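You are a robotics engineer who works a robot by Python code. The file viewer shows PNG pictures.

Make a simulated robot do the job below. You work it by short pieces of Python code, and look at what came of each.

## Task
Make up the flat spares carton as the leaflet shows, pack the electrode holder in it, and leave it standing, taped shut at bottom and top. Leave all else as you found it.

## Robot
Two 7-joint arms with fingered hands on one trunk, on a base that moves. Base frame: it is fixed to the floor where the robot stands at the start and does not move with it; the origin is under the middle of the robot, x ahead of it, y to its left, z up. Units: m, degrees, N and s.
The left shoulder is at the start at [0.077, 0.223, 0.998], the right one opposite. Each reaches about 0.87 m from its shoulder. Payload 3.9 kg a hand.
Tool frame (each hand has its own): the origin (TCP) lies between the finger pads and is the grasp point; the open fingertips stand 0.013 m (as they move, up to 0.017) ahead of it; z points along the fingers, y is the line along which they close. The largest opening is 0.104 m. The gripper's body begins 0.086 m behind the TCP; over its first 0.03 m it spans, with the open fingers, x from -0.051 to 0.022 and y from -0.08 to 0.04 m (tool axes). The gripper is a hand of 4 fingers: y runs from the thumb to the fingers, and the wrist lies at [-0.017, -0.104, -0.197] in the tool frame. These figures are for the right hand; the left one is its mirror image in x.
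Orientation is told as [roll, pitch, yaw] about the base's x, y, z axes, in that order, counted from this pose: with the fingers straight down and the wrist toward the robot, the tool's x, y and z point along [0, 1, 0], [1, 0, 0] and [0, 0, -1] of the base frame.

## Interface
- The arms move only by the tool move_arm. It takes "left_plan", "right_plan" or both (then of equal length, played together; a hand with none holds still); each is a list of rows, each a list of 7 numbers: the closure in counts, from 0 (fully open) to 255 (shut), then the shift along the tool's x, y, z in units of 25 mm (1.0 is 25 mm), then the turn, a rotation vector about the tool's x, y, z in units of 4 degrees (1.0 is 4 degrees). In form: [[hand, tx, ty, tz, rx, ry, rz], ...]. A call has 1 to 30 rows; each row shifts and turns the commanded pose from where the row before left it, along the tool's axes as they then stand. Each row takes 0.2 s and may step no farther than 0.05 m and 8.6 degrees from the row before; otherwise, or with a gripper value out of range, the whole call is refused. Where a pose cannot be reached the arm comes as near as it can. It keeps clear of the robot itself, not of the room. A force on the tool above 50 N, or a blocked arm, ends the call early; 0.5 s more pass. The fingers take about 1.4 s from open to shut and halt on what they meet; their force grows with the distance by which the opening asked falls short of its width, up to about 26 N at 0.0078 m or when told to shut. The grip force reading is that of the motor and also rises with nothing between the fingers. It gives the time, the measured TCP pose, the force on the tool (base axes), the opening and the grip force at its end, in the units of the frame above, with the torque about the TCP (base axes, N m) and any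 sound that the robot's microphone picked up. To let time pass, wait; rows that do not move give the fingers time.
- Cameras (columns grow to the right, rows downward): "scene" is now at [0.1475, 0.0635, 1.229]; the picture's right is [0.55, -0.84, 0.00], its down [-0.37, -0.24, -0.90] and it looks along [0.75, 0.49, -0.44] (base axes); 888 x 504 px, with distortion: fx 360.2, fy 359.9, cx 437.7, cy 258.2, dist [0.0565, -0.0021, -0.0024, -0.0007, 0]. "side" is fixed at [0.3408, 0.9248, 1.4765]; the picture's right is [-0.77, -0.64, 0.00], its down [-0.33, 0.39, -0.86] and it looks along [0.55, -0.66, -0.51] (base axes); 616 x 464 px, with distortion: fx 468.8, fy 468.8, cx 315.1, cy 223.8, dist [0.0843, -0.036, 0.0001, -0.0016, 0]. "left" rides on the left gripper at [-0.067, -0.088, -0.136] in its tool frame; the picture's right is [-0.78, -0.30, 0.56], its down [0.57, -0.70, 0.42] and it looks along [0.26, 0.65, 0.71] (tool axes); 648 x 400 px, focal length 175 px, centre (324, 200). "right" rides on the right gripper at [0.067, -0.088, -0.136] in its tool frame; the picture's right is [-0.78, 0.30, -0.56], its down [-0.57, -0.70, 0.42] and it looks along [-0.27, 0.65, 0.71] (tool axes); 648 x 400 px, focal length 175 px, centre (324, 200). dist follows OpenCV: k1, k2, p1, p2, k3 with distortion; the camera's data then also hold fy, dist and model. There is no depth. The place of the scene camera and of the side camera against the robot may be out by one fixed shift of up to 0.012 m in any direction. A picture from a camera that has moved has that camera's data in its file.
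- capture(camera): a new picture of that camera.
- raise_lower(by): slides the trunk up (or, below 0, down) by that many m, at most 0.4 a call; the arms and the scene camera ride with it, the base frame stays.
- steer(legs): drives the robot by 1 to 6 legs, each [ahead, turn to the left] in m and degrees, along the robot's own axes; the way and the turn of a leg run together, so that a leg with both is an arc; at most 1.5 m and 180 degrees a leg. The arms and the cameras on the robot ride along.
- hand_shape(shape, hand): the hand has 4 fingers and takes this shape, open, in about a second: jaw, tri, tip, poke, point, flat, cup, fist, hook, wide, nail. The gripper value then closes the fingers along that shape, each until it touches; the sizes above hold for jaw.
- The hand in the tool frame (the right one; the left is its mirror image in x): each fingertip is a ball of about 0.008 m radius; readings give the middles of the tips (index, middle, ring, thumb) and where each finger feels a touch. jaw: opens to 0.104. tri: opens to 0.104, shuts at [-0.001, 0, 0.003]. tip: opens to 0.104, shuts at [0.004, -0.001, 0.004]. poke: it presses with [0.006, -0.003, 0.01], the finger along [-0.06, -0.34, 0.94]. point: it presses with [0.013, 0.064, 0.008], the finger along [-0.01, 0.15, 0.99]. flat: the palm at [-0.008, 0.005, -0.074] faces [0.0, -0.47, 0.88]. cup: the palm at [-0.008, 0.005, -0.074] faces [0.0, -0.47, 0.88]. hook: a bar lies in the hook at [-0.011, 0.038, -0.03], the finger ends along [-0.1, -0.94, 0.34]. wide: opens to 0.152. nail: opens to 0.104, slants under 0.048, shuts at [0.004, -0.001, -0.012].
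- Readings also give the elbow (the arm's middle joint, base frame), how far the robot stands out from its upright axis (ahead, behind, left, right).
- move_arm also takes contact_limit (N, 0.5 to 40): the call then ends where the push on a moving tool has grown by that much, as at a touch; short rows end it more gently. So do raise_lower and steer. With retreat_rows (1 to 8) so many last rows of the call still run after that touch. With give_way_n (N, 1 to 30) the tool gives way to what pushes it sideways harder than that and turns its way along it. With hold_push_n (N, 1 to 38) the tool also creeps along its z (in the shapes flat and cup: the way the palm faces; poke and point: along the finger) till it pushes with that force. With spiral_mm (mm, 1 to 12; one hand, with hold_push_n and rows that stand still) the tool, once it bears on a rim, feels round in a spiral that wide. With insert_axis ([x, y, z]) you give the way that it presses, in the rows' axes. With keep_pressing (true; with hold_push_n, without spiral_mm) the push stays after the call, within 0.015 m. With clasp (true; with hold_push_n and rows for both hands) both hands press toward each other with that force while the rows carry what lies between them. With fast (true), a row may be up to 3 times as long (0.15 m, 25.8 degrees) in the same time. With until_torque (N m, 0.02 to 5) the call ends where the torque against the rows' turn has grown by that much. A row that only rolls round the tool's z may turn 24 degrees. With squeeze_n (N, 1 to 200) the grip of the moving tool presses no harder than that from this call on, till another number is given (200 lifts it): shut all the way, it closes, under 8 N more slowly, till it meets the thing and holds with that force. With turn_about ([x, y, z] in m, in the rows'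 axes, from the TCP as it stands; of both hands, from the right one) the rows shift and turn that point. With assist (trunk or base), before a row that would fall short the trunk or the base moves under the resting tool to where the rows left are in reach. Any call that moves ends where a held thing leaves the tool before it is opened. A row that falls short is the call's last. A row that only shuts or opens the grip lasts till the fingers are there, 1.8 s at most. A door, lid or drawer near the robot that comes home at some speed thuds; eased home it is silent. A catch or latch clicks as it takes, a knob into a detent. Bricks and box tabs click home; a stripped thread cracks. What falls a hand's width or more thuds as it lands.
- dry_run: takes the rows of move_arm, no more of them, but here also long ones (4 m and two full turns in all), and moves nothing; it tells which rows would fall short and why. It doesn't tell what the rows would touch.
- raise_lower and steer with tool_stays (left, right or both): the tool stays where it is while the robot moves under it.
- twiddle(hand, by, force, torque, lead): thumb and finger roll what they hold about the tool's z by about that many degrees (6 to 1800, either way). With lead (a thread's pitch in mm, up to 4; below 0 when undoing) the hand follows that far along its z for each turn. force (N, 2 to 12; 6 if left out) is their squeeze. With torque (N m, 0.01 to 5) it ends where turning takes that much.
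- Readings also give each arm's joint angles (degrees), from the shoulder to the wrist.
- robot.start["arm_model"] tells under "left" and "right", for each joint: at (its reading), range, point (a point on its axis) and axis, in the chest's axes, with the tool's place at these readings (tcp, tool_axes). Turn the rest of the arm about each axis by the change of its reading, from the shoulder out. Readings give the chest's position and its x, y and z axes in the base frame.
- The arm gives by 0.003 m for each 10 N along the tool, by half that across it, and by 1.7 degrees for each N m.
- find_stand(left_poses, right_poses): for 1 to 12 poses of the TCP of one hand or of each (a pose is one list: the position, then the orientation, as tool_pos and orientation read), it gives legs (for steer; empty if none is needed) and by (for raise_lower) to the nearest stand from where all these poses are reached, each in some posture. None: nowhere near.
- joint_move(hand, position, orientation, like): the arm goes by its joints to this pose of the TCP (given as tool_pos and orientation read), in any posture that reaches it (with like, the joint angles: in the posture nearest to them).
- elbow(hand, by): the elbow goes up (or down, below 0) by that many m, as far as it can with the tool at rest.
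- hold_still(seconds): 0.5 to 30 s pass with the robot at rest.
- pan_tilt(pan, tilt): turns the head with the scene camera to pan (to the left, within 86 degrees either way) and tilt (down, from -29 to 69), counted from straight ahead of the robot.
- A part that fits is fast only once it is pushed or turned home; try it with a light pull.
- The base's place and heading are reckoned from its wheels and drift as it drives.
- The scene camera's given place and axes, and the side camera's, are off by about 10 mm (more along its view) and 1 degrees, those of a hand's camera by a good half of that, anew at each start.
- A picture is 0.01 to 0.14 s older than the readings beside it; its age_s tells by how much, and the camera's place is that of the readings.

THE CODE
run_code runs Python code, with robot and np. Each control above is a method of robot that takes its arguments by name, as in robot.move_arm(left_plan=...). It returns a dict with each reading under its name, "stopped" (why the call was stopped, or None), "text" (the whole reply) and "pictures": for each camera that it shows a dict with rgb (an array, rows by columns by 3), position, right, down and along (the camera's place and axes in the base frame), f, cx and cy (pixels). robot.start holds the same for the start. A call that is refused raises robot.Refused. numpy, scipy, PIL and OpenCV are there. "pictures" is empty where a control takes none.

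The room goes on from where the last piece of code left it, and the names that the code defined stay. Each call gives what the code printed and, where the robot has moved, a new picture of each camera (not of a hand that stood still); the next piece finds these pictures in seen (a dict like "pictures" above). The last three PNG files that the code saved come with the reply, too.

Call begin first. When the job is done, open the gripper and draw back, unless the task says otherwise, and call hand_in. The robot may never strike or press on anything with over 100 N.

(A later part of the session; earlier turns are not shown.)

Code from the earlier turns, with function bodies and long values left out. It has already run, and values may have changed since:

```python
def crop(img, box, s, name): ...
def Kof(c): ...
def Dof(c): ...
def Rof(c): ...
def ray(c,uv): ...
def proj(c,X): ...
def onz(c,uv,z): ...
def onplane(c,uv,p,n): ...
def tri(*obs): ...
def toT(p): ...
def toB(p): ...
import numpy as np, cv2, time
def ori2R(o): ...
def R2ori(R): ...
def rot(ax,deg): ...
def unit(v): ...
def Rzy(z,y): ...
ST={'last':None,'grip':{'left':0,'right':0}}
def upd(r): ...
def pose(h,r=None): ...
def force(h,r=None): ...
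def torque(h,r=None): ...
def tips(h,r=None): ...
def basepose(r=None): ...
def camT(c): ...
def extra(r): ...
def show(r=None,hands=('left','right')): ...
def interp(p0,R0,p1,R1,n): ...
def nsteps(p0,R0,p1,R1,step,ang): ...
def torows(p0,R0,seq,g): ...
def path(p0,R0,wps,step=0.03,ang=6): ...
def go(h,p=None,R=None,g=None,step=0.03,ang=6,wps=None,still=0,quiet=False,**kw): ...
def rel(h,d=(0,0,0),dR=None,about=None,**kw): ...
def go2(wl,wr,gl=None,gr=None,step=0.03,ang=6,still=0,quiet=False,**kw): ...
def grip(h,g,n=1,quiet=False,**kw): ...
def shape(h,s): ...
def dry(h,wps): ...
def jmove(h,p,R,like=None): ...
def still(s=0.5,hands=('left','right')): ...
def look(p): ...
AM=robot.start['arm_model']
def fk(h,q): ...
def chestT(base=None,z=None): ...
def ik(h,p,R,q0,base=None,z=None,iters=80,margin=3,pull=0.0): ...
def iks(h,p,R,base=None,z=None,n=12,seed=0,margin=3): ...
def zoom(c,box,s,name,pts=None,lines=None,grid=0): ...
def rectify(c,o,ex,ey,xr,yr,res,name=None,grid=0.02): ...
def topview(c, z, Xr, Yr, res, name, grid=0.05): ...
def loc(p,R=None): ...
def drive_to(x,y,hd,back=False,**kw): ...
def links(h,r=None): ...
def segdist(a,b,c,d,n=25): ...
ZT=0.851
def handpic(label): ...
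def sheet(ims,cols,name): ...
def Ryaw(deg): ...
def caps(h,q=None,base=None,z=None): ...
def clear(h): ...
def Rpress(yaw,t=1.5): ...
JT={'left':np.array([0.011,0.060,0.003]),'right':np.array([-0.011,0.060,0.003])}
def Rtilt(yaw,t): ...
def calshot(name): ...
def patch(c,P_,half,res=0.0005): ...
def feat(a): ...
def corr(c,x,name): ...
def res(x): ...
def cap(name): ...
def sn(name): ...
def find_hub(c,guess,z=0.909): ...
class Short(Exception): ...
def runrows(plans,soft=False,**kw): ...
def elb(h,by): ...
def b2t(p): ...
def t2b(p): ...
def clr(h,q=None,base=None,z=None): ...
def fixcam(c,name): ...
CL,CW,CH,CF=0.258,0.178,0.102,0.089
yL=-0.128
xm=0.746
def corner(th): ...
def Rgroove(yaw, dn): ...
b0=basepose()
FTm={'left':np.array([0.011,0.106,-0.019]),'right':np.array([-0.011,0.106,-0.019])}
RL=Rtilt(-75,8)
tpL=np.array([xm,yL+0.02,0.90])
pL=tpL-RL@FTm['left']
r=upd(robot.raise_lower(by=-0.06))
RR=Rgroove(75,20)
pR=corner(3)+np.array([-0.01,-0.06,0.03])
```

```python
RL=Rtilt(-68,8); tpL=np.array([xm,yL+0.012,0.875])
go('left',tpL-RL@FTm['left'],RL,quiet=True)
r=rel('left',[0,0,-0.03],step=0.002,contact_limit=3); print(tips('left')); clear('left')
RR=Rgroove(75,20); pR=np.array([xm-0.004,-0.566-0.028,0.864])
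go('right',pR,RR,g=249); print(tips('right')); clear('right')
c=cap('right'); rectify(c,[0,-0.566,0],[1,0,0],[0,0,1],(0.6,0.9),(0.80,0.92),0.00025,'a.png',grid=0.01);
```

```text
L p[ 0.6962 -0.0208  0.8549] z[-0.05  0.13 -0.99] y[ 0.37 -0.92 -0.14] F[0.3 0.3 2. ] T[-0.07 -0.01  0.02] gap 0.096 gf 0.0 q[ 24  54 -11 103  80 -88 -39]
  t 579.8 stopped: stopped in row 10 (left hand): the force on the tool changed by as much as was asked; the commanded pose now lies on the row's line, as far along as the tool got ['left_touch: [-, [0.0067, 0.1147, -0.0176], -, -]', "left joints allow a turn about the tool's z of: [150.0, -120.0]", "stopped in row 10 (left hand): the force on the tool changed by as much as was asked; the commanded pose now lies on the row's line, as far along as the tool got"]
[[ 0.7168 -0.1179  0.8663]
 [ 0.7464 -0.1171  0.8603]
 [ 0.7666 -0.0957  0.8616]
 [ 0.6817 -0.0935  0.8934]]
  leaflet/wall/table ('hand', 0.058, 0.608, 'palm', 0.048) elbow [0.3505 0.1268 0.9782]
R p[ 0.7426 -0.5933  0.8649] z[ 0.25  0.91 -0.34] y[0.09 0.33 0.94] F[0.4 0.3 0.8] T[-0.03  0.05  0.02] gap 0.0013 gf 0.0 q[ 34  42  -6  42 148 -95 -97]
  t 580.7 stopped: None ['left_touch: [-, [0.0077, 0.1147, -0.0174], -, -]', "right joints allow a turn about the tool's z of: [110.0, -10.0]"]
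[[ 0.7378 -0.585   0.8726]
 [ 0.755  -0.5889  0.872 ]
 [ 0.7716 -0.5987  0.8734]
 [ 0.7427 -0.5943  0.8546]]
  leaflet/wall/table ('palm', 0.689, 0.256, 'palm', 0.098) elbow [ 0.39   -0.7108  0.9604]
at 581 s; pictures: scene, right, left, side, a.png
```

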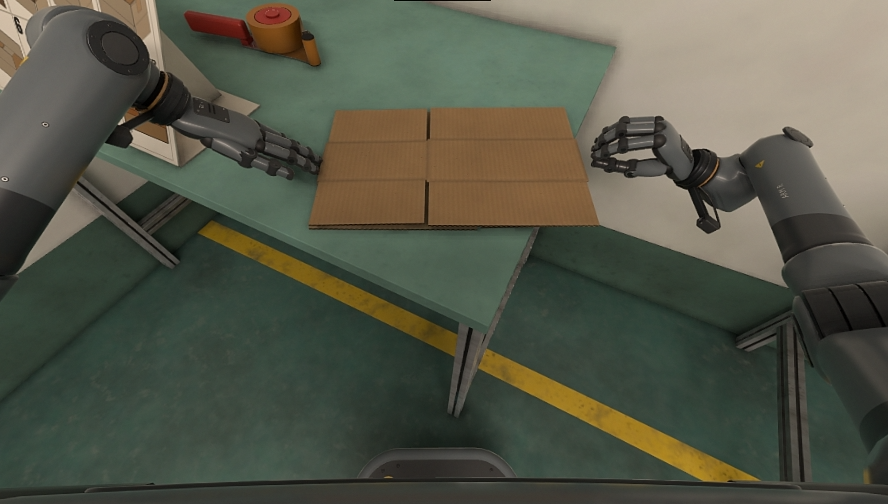

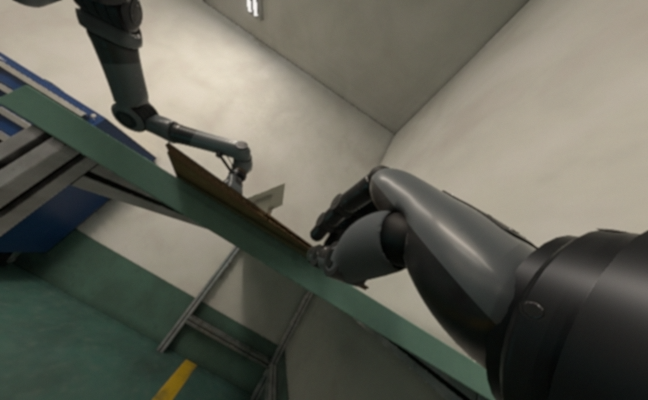

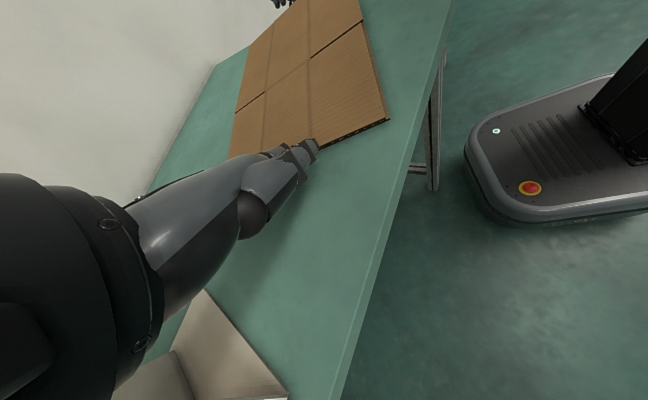

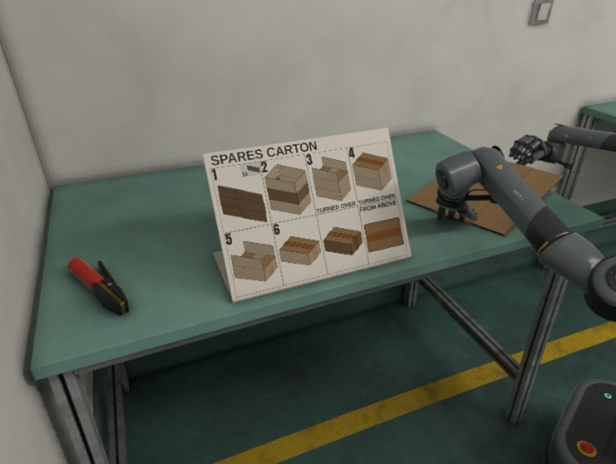

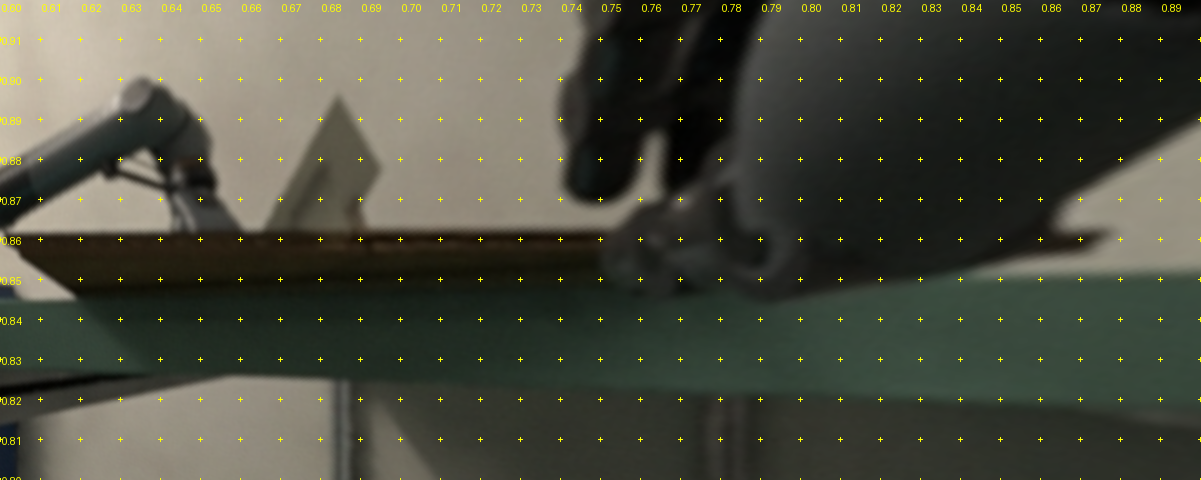

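```python
r=rel('right',[0,0.035,-0.001],step=0.002,contact_limit=3); print(tips('right')); show(r,'left')
P0,_=pose('right')
def front(name='a.png',xr=(0.05,0.65),zr=(0.82,1.12),x=0.606,res=0.0006):
    c=cap('scene'); rectify(c,[x,0,0],[0,-1,0],[0,0,1],xr,zr,res,name,grid=0.05); return c
front();
```

```text
R p[ 0.7439 -0.5683  0.8628] z[ 0.25  0.91 -0.35] y[0.09 0.33 0.94] F[ 0.1 -0.6 -0.5] T[0.01 0.01 0.01] gap 0.0042 gf 0.1 q[ 30  38  -1  50 142 -91 -94]
  t 584.2 stopped: stopped in row 15 (right hand): the force on the tool changed by as much as was asked; the commanded pose now lies on the row's line, as far along as the tool got ['left_touch: [-, [0.0078, 0.1125, -0.0167], -, -]', 'right_touch: [-, -, -, [0.0014, -0.005, 0.0084]]', "right joints allow a turn about the tool's z of: [100.0, -20.0]", "stopped in row 15 (right hand): the force on the tool changed by as much as was asked; the commanded pose now lies on the row's line, as far along as the tool got"]
[[ 0.7377 -0.5611  0.8702]
 [ 0.7563 -0.5639  0.8699]
 [ 0.7729 -0.5737  0.8713]
 [ 0.744  -0.5694  0.8525]]
L p[ 0.698  -0.0216  0.855 ] z[-0.05  0.12 -0.99] y[ 0.37 -0.92 -0.13] F[0.2 0.6 1.4] T[-0.13 -0.02  0.08] gap 0.096 gf 0.1 q[ 24  54 -11 103  80 -88 -39]
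  t 584.2 stopped: stopped in row 15 (right hand): the force on the tool changed by as much as was asked; the commanded pose now lies on the row's line, as far along as the tool got ['left_touch: [-, [0.0078, 0.1125, -0.0167], -, -]', 'right_touch: [-, -, -, [0.0014, -0.005, 0.0084]]', "right joints allow a turn about the tool's z of: [100.0, -20.0]", "stopped in row 15 (right hand): the force on the tool changed by as much as was asked; the commanded pose now lies on the row's line, as far along as the tool got"]
at 584 s; pictures: scene, right, side, a.png
```

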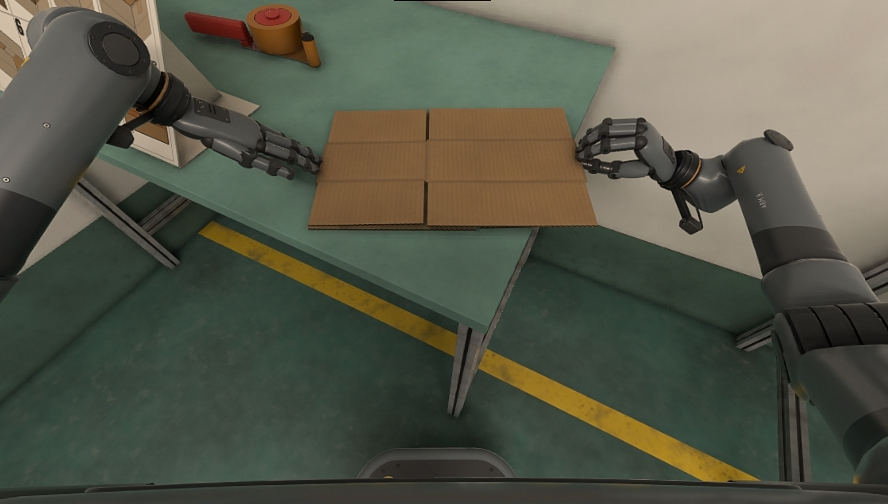

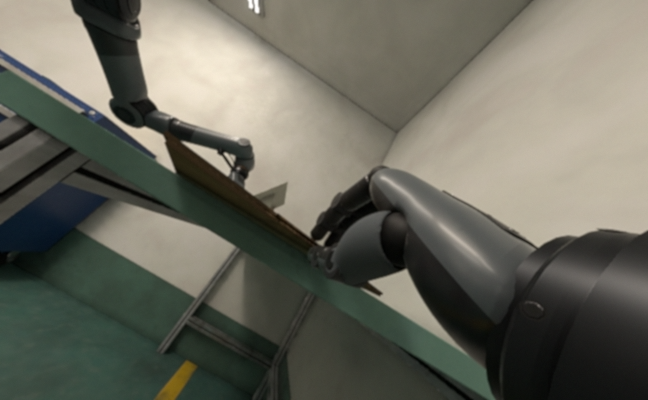

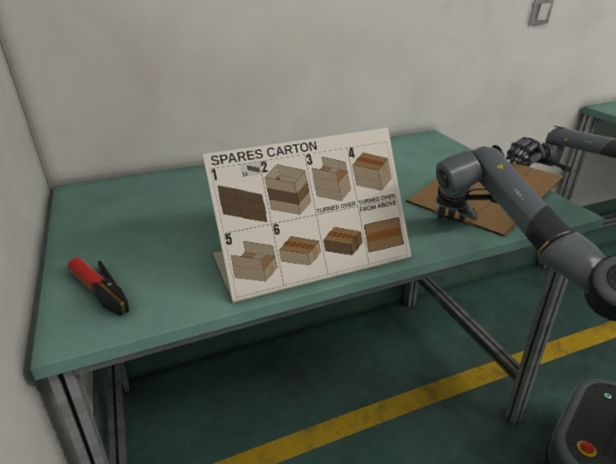

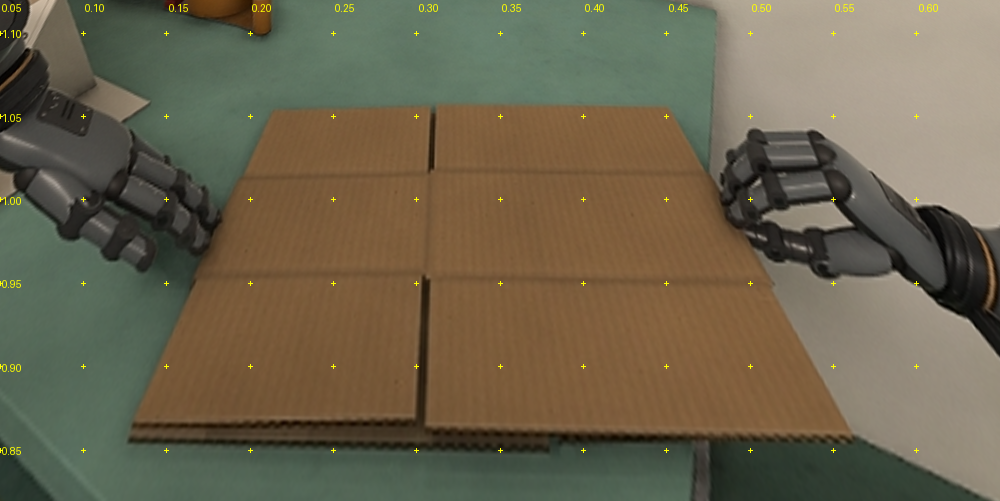

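```python
G0=P0+RR[:,2]*0.008
def arcpose(th,pre=0.002):
    dn=20+max(0,th-10)*0.36
    R_=Rgroove(75,dn); g=G0+corner(th)-corner(2.5)+np.array([0,pre,0])
    return g-R_[:,2]*0.008,R_
def arc(th0,th1,pre=0.002,d=1.5,**kw):
    n=max(1,int(np.ceil(abs(th1-th0)/d)))
    r=go('right',wps=[arcpose(t,pre) for t in np.linspace(th0,th1,n+1)[1:]],step=0.01,still=3,quiet=True,**kw)
    print(th1,'R',r.get('right_mean force'),'L',r.get('left_mean force'),pose('right')[0],r['stopped'],r.get('right_touch'),r['right_finger_gap'],[e for e in extra(r) if 'sound' in e or 'heard' in e]); return r
for a,b in ((2.5,7),(7,11),(11,16)):
    r=arc(a,b,contact_limit=15)
    if r['stopped']: break
front();
```

```text
7 R [0.17, -3.51, -0.27] L [0.04, 2.65, 1.3] [ 0.7428 -0.5664  0.8778] None [None, [-0.0106, 0.0032, 0.0085], None, [0.0007, -0.0048, 0.0073]] 0.0012 []
11 R [-0.19, -1.24, 0.15] L [-0.31, 1.07, 0.59] [ 0.7446 -0.563   0.8894] None None 0.0025 []
16 R [0.16, 0.04, 0.08] L [0.23, -0.81, 3.31] [ 0.7434 -0.5606  0.9039] None None 0.002 []
at 589 s; pictures: scene, right, side, a.png
```

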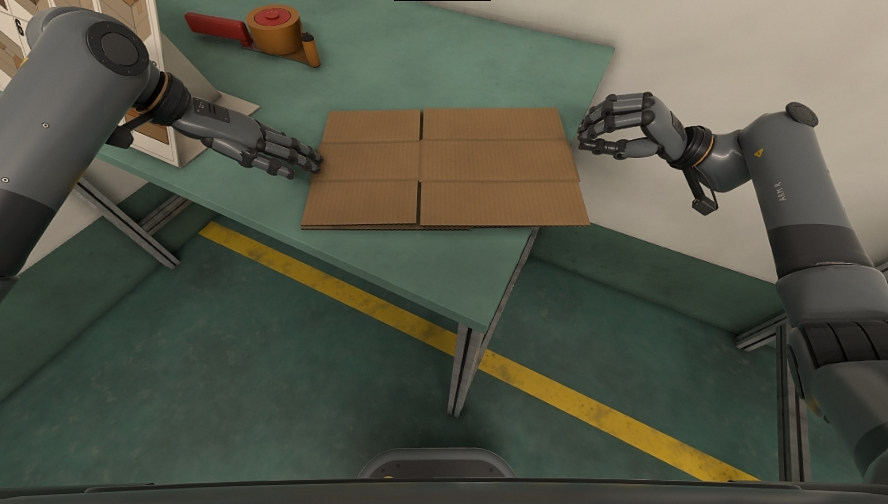

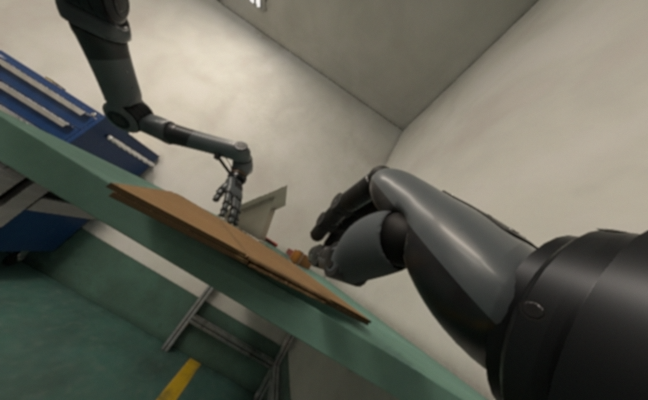

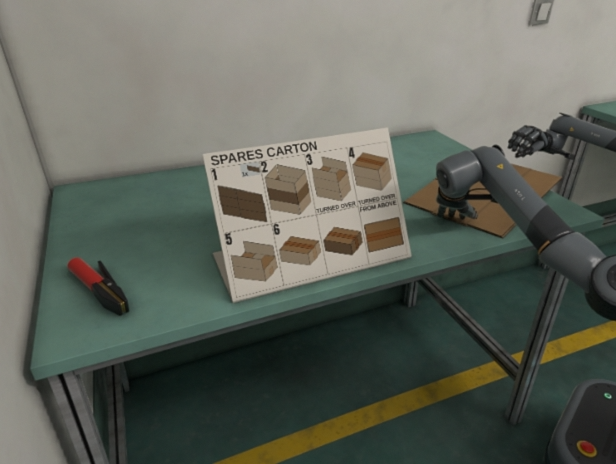

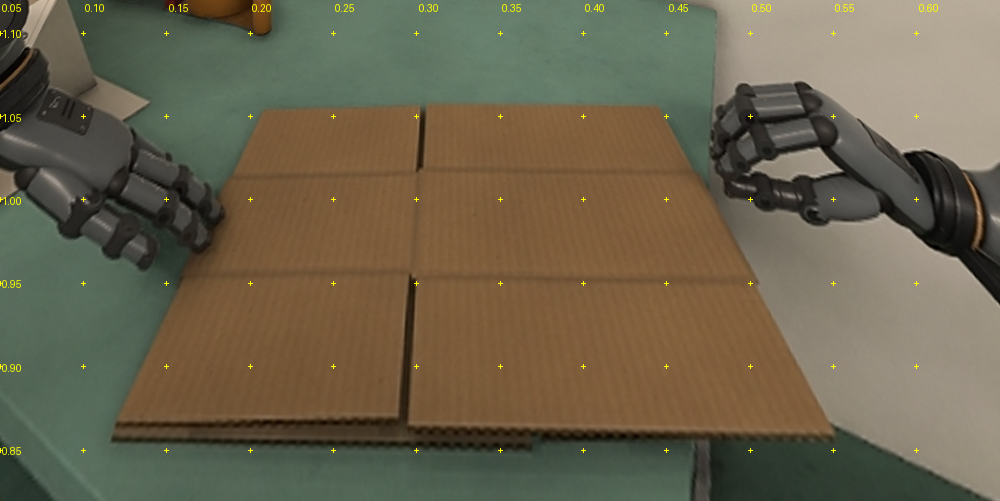

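```python
rel('left',[0,0,0.04],quiet=True)
go('right',np.array([xm-0.004,-0.585,0.89]),RR,quiet=True)
shape('left','jaw')
c=cap('scene'); topview(c,0.858,(0.55,0.95),(-0.62,-0.05),0.0004,'a.png',grid=0.02);
RL=Rtilt(-85,2); tpL=np.array([xm,-0.118+0.02,0.885])
print(dry('left',[(tpL-RL@JT['left']+[0,0,0.03],RL),(tpL-RL@JT['left']-[0,0,0.026],RL)]))
q,e,_=ik('left',tpL-RL@JT['left']-[0,0,0.026],RL,ST['last']['left_joint angles']); print(q,e,clr('left',q))
```

```text
every row is in reach
left fingertips at the last pose, as now bent (base frame): [[0.722, -0.1, 0.861], [0.745, -0.098, 0.859], [0.769, -0.097, 0.863], [0.721, 0.018, 0.865]]
[ 34.985   49.7573 -14.0683  88.3661  88.2589 -93.5741 -58.0448] 9.115560079275608e-06 ('hand', 0.023, 0.583, 'palm', 0.059)
at 592 s; pictures: scene, right, left, side, a.png
```

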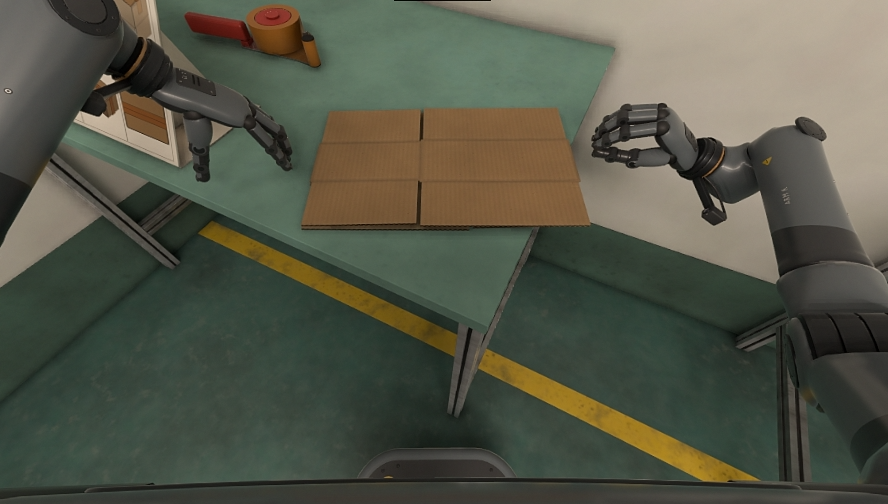

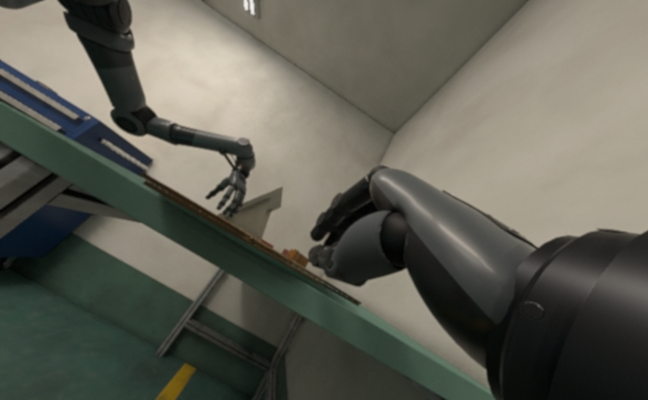

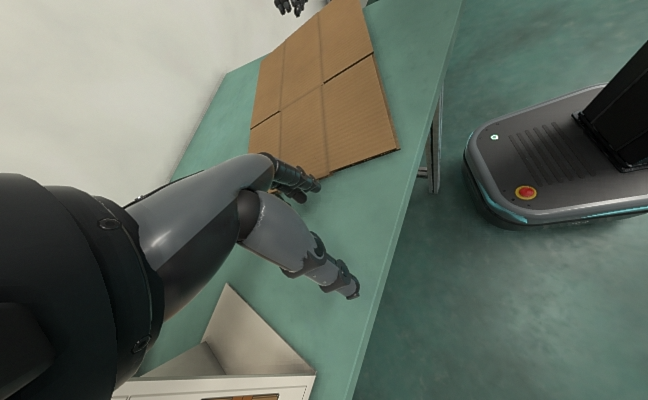

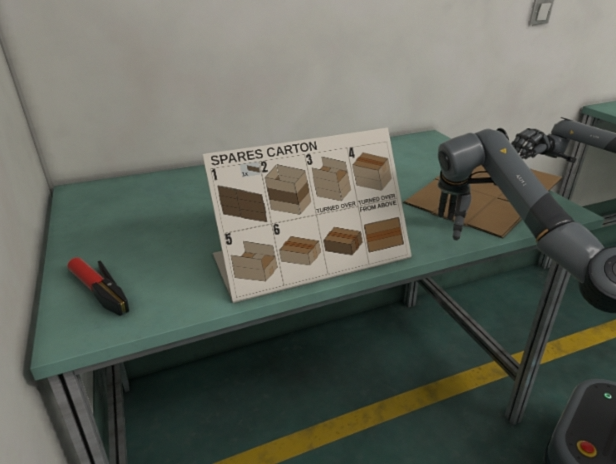

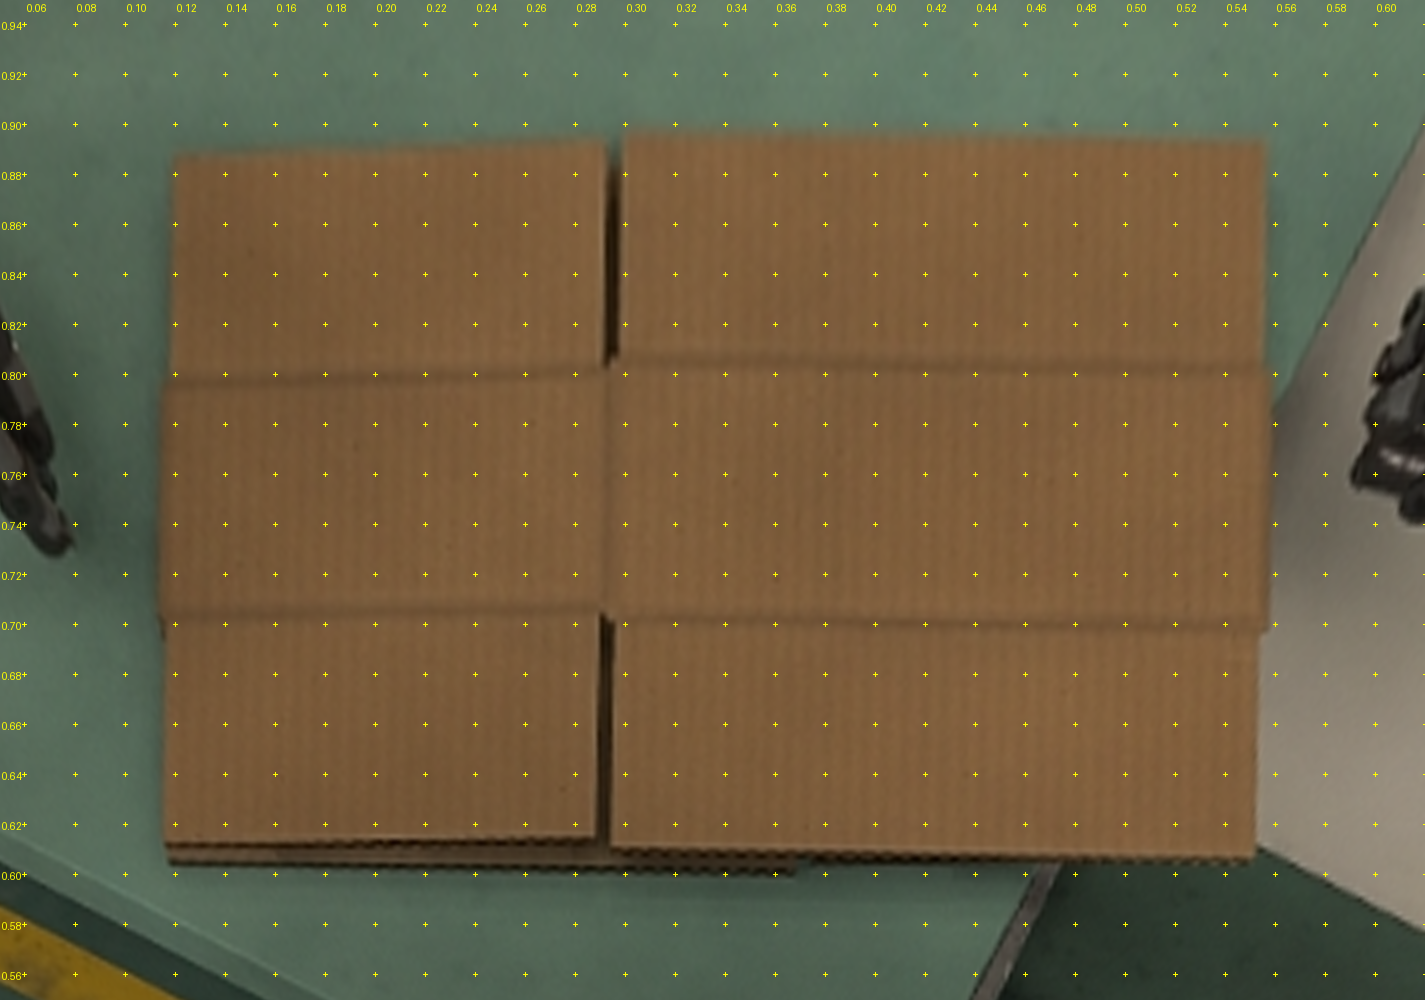

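```python
go('right',np.array([xm-0.004,-0.625,0.88]),RR,quiet=True)
RL=Rtilt(-72,4); tpL=np.array([xm+0.006,-0.114+0.02,0.878])
go('left',tpL-RL@JT['left'],RL,quiet=True); clear('left')
r=rel('left',[0,0,-0.03],step=0.002,contact_limit=3); print(tips('left')); clear('left')
p,R=pose('left')
r=go('left',p+[0,-0.042,-0.0005],R,step=0.004,contact_limit=8); print(tips('left')); clear('left')
r=rel('left',[0,0,-0.0025],step=0.001,still=3); print(tips('left'))
c=cap('scene'); topview(c,0.858,(0.55,0.95),(-0.65,-0.05),0.0005,'a.png',grid=0.02);
```

```text
leaflet/wall/table ('hand', 0.049, 0.58, 'palm', 0.079) elbow [0.3801 0.1124 0.9855]
L p[ 0.7221 -0.0388  0.8671] z[-0.02  0.06 -1.  ] y[ 0.31 -0.95 -0.06] F[0.3 0.3 1.2] T[ 0.   -0.04  0.  ] gap 0.1039 gf 0.1 q[ 30  51 -12  97  83 -88 -43]
  t 596.4 stopped: stopped in row 12 (left hand): the force on the tool changed by as much as was asked; the commanded pose now lies on the row's line, as far along as the tool got ['left_touch: [-, [0.01, 0.0628, 0.0136], -, -]', "left joints allow a turn about the tool's z of: [140.0, -130.0]", "stopped in row 12 (left hand): the force on the tool changed by as much as was asked; the commanded pose now lies on the row's line, as far along as the tool got"]
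[[ 0.7292 -0.0986  0.8607]
 [ 0.7515 -0.0925  0.8585]
 [ 0.7735 -0.0849  0.8624]
 [ 0.704   0.0182  0.8698]]
  leaflet/wall/table ('hand', 0.044, 0.582, 'palm', 0.061) elbow [0.3752 0.1119 0.9795]
L p[ 0.7218 -0.0828  0.8672] z[-0.02  0.06 -1.  ] y[ 0.31 -0.95 -0.07] F[-0.2  0.  -0.3] T[-0.03  0.    0.  ] gap 0.1012 gf 0.0 q[ 31  48 -16 100  80 -87 -38]
  t 599.1 stopped: None ['left_touch: [-, [0.0098, 0.0627, 0.0128], -, -]', "left joints allow a turn about the tool's z of: [150.0, -120.0]"]
[[ 0.7273 -0.1368  0.8597]
 [ 0.7512 -0.1365  0.8585]
 [ 0.7732 -0.1289  0.8624]
 [ 0.7037 -0.0258  0.87  ]]
  leaflet/wall/table ('hand', 0.07, 0.562, 'palm', 0.061) elbow [0.3839 0.1006 0.973 ]
L p[ 0.7203 -0.0836  0.8656] z[-0.01  0.05 -1.  ] y[ 0.32 -0.95 -0.06] F[-0.3  0.4  4.9] T[-0.3  -0.11  0.04] gap 0.1029 gf 0.1 q[ 31  48 -15 100  80 -86 -38]
  t 600.8 stopped: None ['left_mean force: [-0.17, 1.18, 4.86]', 'left_touch: [-, [0.0099, 0.0631, 0.0129], -, -]', 'right_mean force: [-0.02, -0.14, 0.1]', "left joints allow a turn about the tool's z of: [150.0, -120.0]"]
[[ 0.7269 -0.1402  0.858 ]
 [ 0.7501 -0.1372  0.8576]
 [ 0.7719 -0.1295  0.8615]
 [ 0.7019 -0.0266  0.8677]]
at 601 s; pictures: scene, right, left, side, a.png
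```

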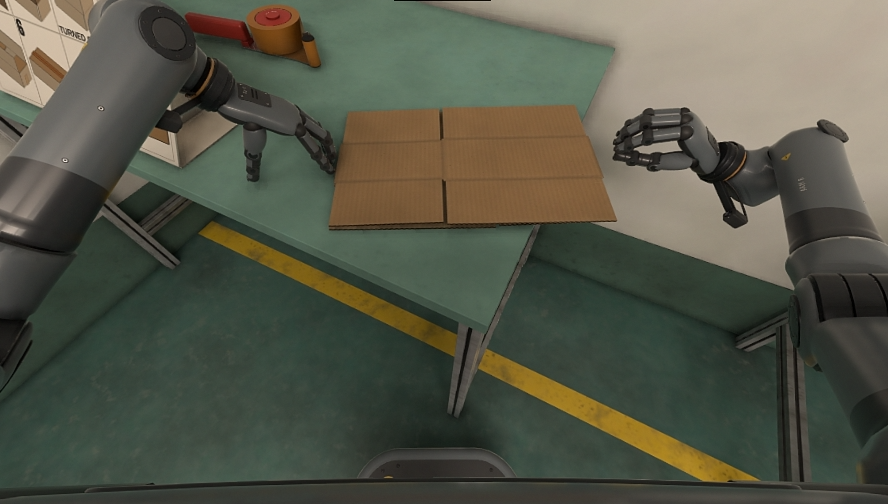

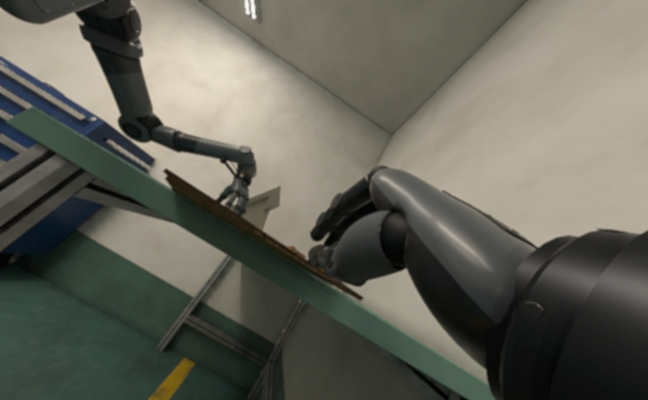

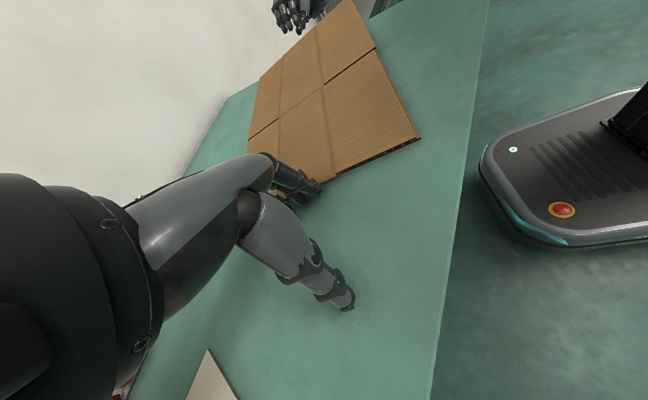

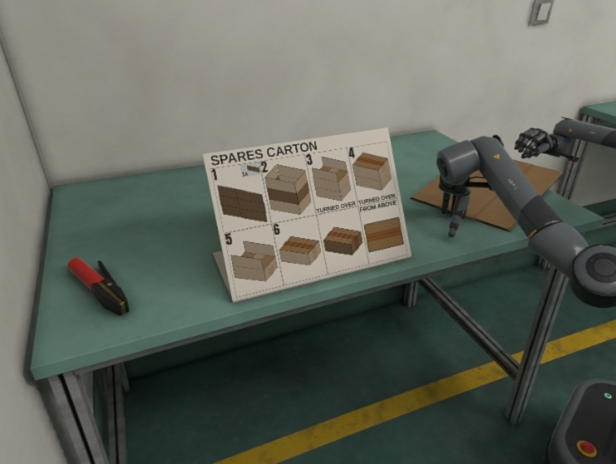

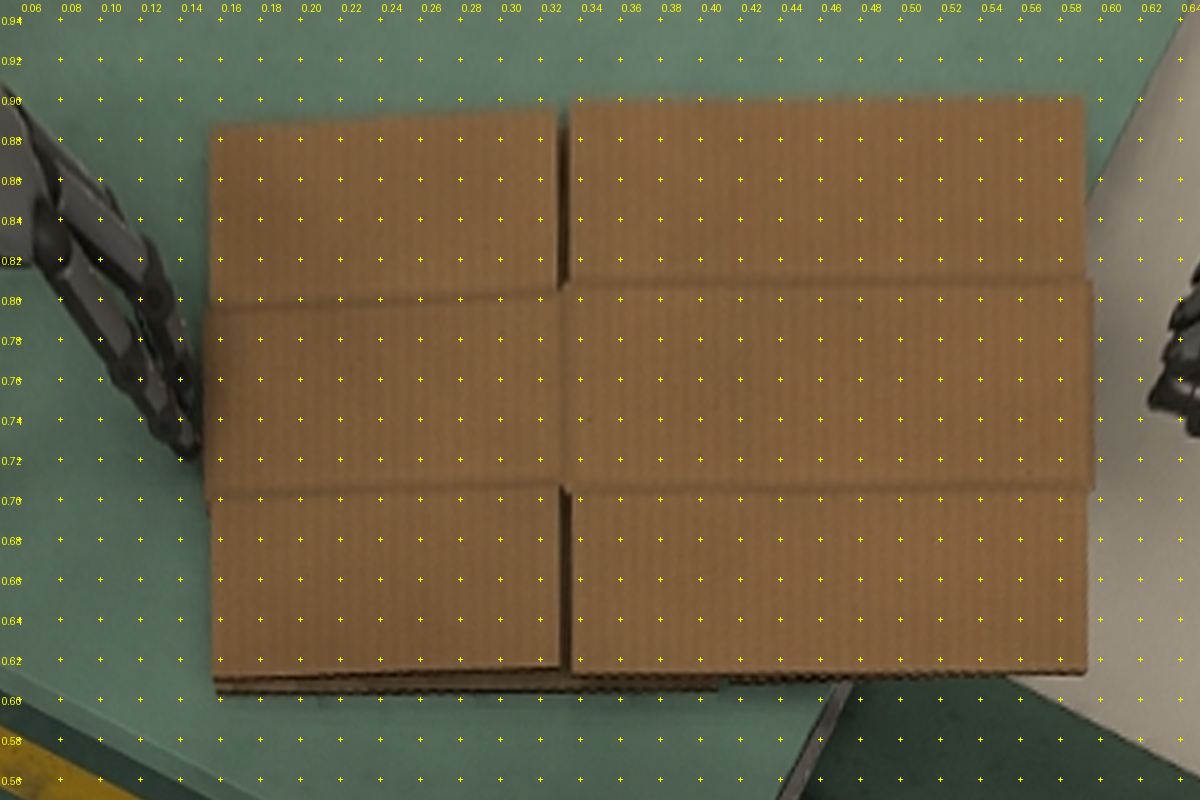

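```python
yL=-0.148; xm=0.748
go('right',np.array([0.745,-0.615,0.8635]),RR,g=249,quiet=True)
r=rel('right',[0,0.04,0],step=0.002,contact_limit=4); print(tips('right')); show(r,'left')
P0,_=pose('right'); G0=P0+RR[:,2]*0.008
pre=0.002; th=2.5
for k in range(6):
    r=arc(th,th+2.5,pre=pre,d=0.8,contact_limit=15); th+=2.5
    F=-r['right_mean force'][1] if 'right_mean force' in r else 99
    if r['stopped'] or F<0.5: break
    if F<4: pre+=0.001
print(th,pre); show(r)
front();
```

```text
R p[ 0.7463 -0.5901  0.8617] z[ 0.25  0.91 -0.34] y[0.09 0.33 0.94] F[-0.2 -2.5  0.8] T[ 0.01  0.01 -0.02] gap 0.0056 gf 0.0 q[ 33  36   5  43 136 -97 -94]
  t 605.1 stopped: stopped in row 16 (right hand): the force on the tool changed by as much as was asked; the commanded pose now lies on the row's line, as far along as the tool got ['left_touch: [[-0.0171, 0.0634, 0.0063], [0.0087, 0.0626, 0.012], -, -]', 'right_touch: [[0.0078, 0.0012, 0.0061], [-0.0111, 0.0032, 0.0068], -, [0.0013, -0.0069, 0.0057]]', "right joints allow a turn about the tool's z of: [110.0, -10.0]", "stopped in row 16 (right hand): the force on the tool changed by as much as was asked; the commanded pose now lies on the row's line, as far along as the tool got"]
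[[ 0.7405 -0.5809  0.8681]
 [ 0.7589 -0.5871  0.869 ]
 [ 0.7753 -0.5956  0.8701]
 [ 0.7471 -0.5911  0.8505]]
L p[ 0.721  -0.0802  0.8666] z[-0.01  0.05 -1.  ] y[ 0.31 -0.95 -0.06] F[-0.5  4.   0.3] T[-0.03  0.   -0.03] gap 0.1012 gf 0.1 q[ 31  48 -15 100  80 -87 -39]
  t 605.1 stopped: stopped in row 16 (right hand): the force on the tool changed by as much as was asked; the commanded pose now lies on the row's line, as far along as the tool got ['left_touch: [[-0.0171, 0.0634, 0.0063], [0.0087, 0.0626, 0.012], -, -]', 'right_touch: [[0.0078, 0.0012, 0.0061], [-0.0111, 0.0032, 0.0068], -, [0.0013, -0.0069, 0.0057]]', "right joints allow a turn about the tool's z of: [110.0, -10.0]", "stopped in row 16 (right hand): the force on the tool changed by as much as was asked; the commanded pose now lies on the row's line, as far along as the tool got"]
5.0 R [0.01, -3.98, -0.38] L [-0.05, 2.82, 1.79] [ 0.7471 -0.5884  0.8701] None [[0.0068, 0.0036, 0.004], [-0.0119, 0.0032, 0.0072], None, [0.0011, -0.005, 0.0063]] 0.0051 []
7.5 R [0.02, -5.1, -0.63] L [-0.89, 6.07, 1.94] [ 0.7445 -0.5868  0.8774] None [[0.0069, 0.0015, 0.0044], [-0.011, 0.0031, 0.0052], None, [0.001, -0.0052, 0.0051]] 0.006 []
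10.0 R [0.42, -10.78, -0.33] L [-1.78, 9.83, 2.49] [ 0.7479 -0.5859  0.8858] None [[0.0064, 0.0037, 0.0052], [-0.011, 0.0028, 0.0061], None, [0.0002, -0.0051, 0.005]] 0.0045 []
12.5 R [0.62, -12.97, 0.22] L [-0.87, 10.94, 2.78] [ 0.7457 -0.5853  0.8912] None [[0.0067, 0.0026, 0.0056], [-0.0113, 0.0031, 0.0053], None, [0.0011, -0.0047, 0.0041]] 0.0055 []
15.0 R [0.88, -14.9, 0.94] L [-1.22, 13.57, 2.89] [ 0.746  -0.5817  0.903 ] None [[0.0072, 0.002, 0.0047], [-0.0111, 0.0016, 0.0055], [-0.0255, 0.0034, 0.0075], [-0.0003, -0.0062, 0.0034]] 0.0049 []
17.5 R [0.98, -17.1, 1.18] L [-1.56, 15.6, 2.39] [ 0.7471 -0.5797  0.9073] None [[0.0068, 0.0012, 0.005], [-0.011, 0.0027, 0.0052], [-0.0249, 0.0021, 0.0081], [0.0, -0.0058, 0.0034]] 0.0051 []
17.5 0.003
L p[ 0.7214 -0.0762  0.867 ] z[-0.01  0.06 -1.  ] y[ 0.31 -0.95 -0.06] F[-0.7 16.3  1.8] T[-0.01 -0.09 -0.1 ] gap 0.1032 gf 0.1 q[ 30  49 -15 100  80 -87 -39]
R p[ 0.7471 -0.5797  0.9073] z[ 0.24  0.89 -0.39] y[0.11 0.38 0.92] F[  1.3 -17.2   0.8] T[-0.07 -0.06 -0.05] gap 0.0051 gf 9.9 q[ 28  39   6  60 136 -88 -84]
  t 616.2 stopped: None ['left_mean force: [-1.56, 15.6, 2.39]', 'left_touch: [[-0.0166, 0.0627, 0.0051], [0.0081, 0.0635, 0.0122], -, -]', 'right_mean force: [0.98, -17.1, 1.18]', 'right_touch: [[0.0068, 0.0012, 0.005], [-0.011, 0.0027, 0.0052], [-0.0249, 0.0021, 0.0081], [0.0, -0.0058, 0.0034]]', "right joints allow a turn about the tool's z of: [90.0, -30.0]"]
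at 616 s; pictures: scene, right, left, side, a.png
```

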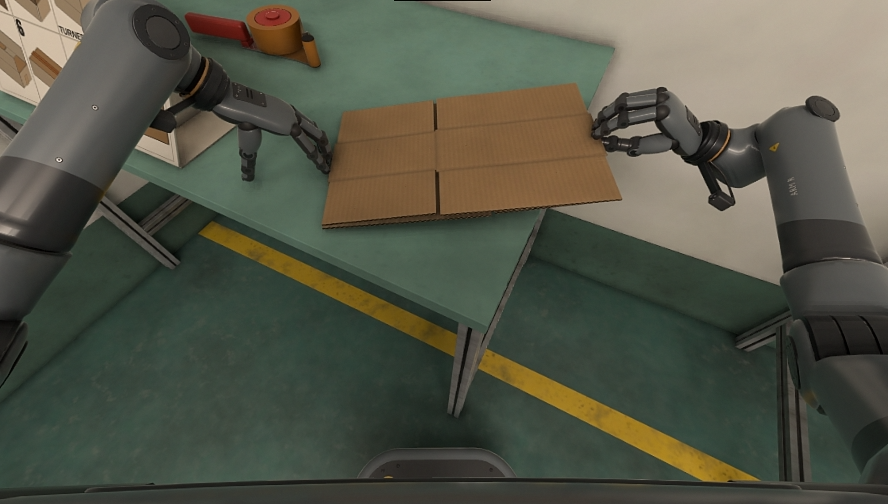

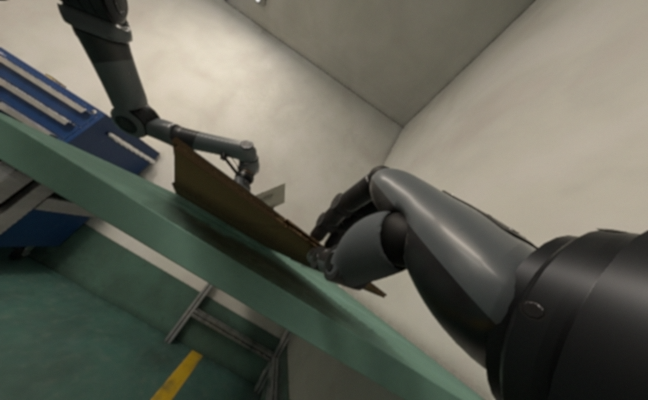

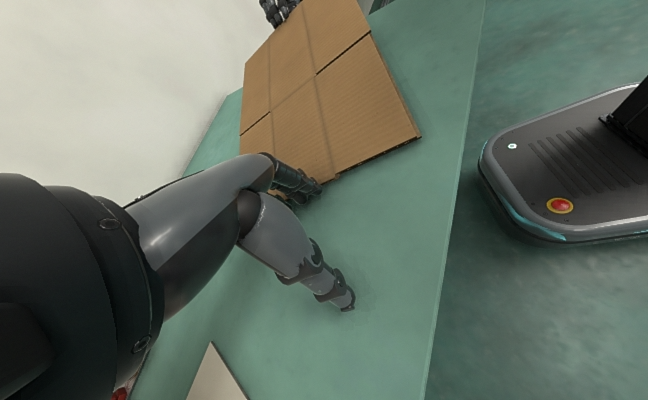

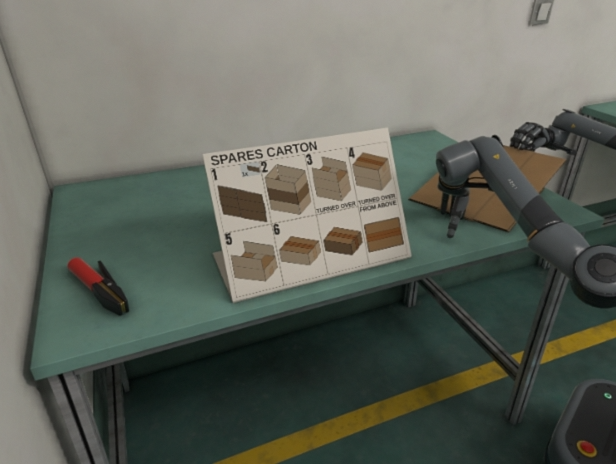

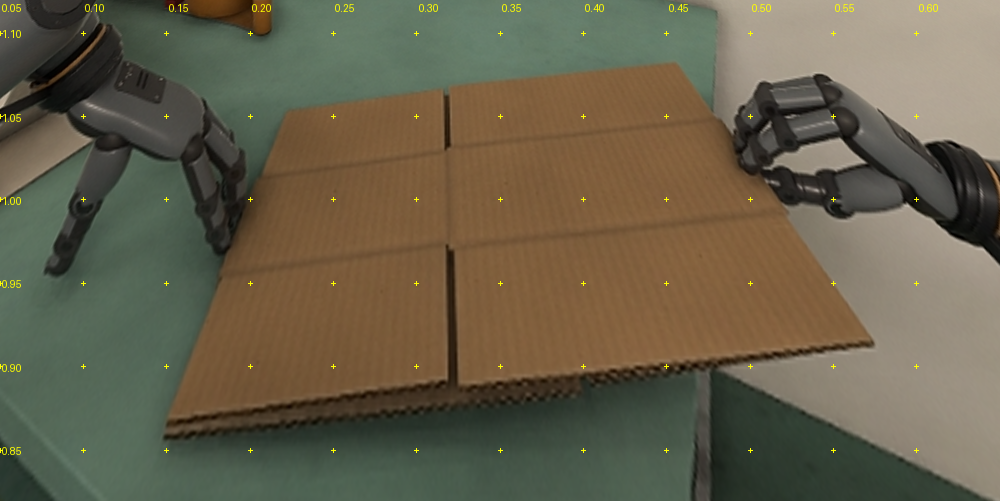

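```python
def drive_rel(h,d,n=None,step=0.002,dR=None,still=0,quiet=False,**kw):
    # relative to the commanded pose (no use of the measured position)
    p,R=pose(h); return go(h,p+np.array(d,float),R if dR is None else dR@R,step=step,still=still,quiet=quiet,**kw)
r=drive_rel('right',[0,-0.008,-0.005],still=3)
r=drive_rel('right',[0,-0.0035,-0.038],step=0.003,dR=None,still=3)
r=drive_rel('right',[0,-0.03,0],step=0.004)
rel('left',[0,0.004,0.05],quiet=True)
c=front(xr=(0.1,0.65),zr=(0.83,0.93),res=0.0004)
topview(c,0.858,(0.55,0.95),(-0.65,-0.05),0.0005,'b.png',grid=0.02);
```

```text
R p[ 0.7474 -0.5854  0.9029] z[ 0.24  0.89 -0.39] y[0.1  0.38 0.92] F[  0.5 -13.5   0.2] T[-0.03 -0.01 -0.03] gap 0.0043 gf 7.0 q[ 29  39   6  57 136 -90 -85]
  t 618.3 stopped: None ['left_mean force: [-0.57, 12.23, 2.23]', 'left_touch: [[-0.018, 0.0673, 0.0026], [0.0094, 0.0624, 0.0121], -, -]', 'right_mean force: [0.66, -13.72, 0.65]', 'right_touch: [[0.0072, 0.0024, 0.0055], [-0.0106, 0.0023, 0.0049], [-0.0251, 0.002, 0.0079], [-0.0003, -0.0061, 0.0032]]', "right joints allow a turn about the tool's z of: [90.0, -30.0]"]
R p[ 0.7477 -0.5864  0.8641] z[ 0.23  0.89 -0.39] y[0.1  0.38 0.92] F[ 0.7 -6.8 -0.1] T[ 0.   -0.03 -0.01] gap 0.0044 gf 7.0 q[ 33  36   6  46 133 -95 -91]
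  t 622.0 stopped: None ['left_mean force: [-0.83, 9.56, 2.65]', 'left_touch: [[-0.0168, 0.0681, 0.0069], [0.009, 0.0622, 0.013], -, -]', 'right_mean force: [0.63, -8.01, -0.25]', 'right_touch: [[0.0069, 0.0019, 0.0054], [-0.0119, 0.0024, 0.006], [-0.0242, 0.0022, 0.0077], [0.0015, -0.0065, 0.0038]]', "right joints allow a turn about the tool's z of: [100.0, -10.0]"]
R p[ 0.7487 -0.6136  0.8634] z[ 0.23  0.89 -0.39] y[0.1  0.38 0.92] F[-0.6 -0.8 -0.1] T[ 0.01 -0.02 -0.02] gap 0.0024 gf 0.1 q[  38   38    7   36  131 -101  -94]
  t 624.1 stopped: None ['left_touch: [-, [0.0081, 0.0641, 0.0111], -, -]', "right joints allow a turn about the tool's z of: [240.0, 0.0]"]
at 625 s; pictures: scene, right, left, side, a.png, b.png
```

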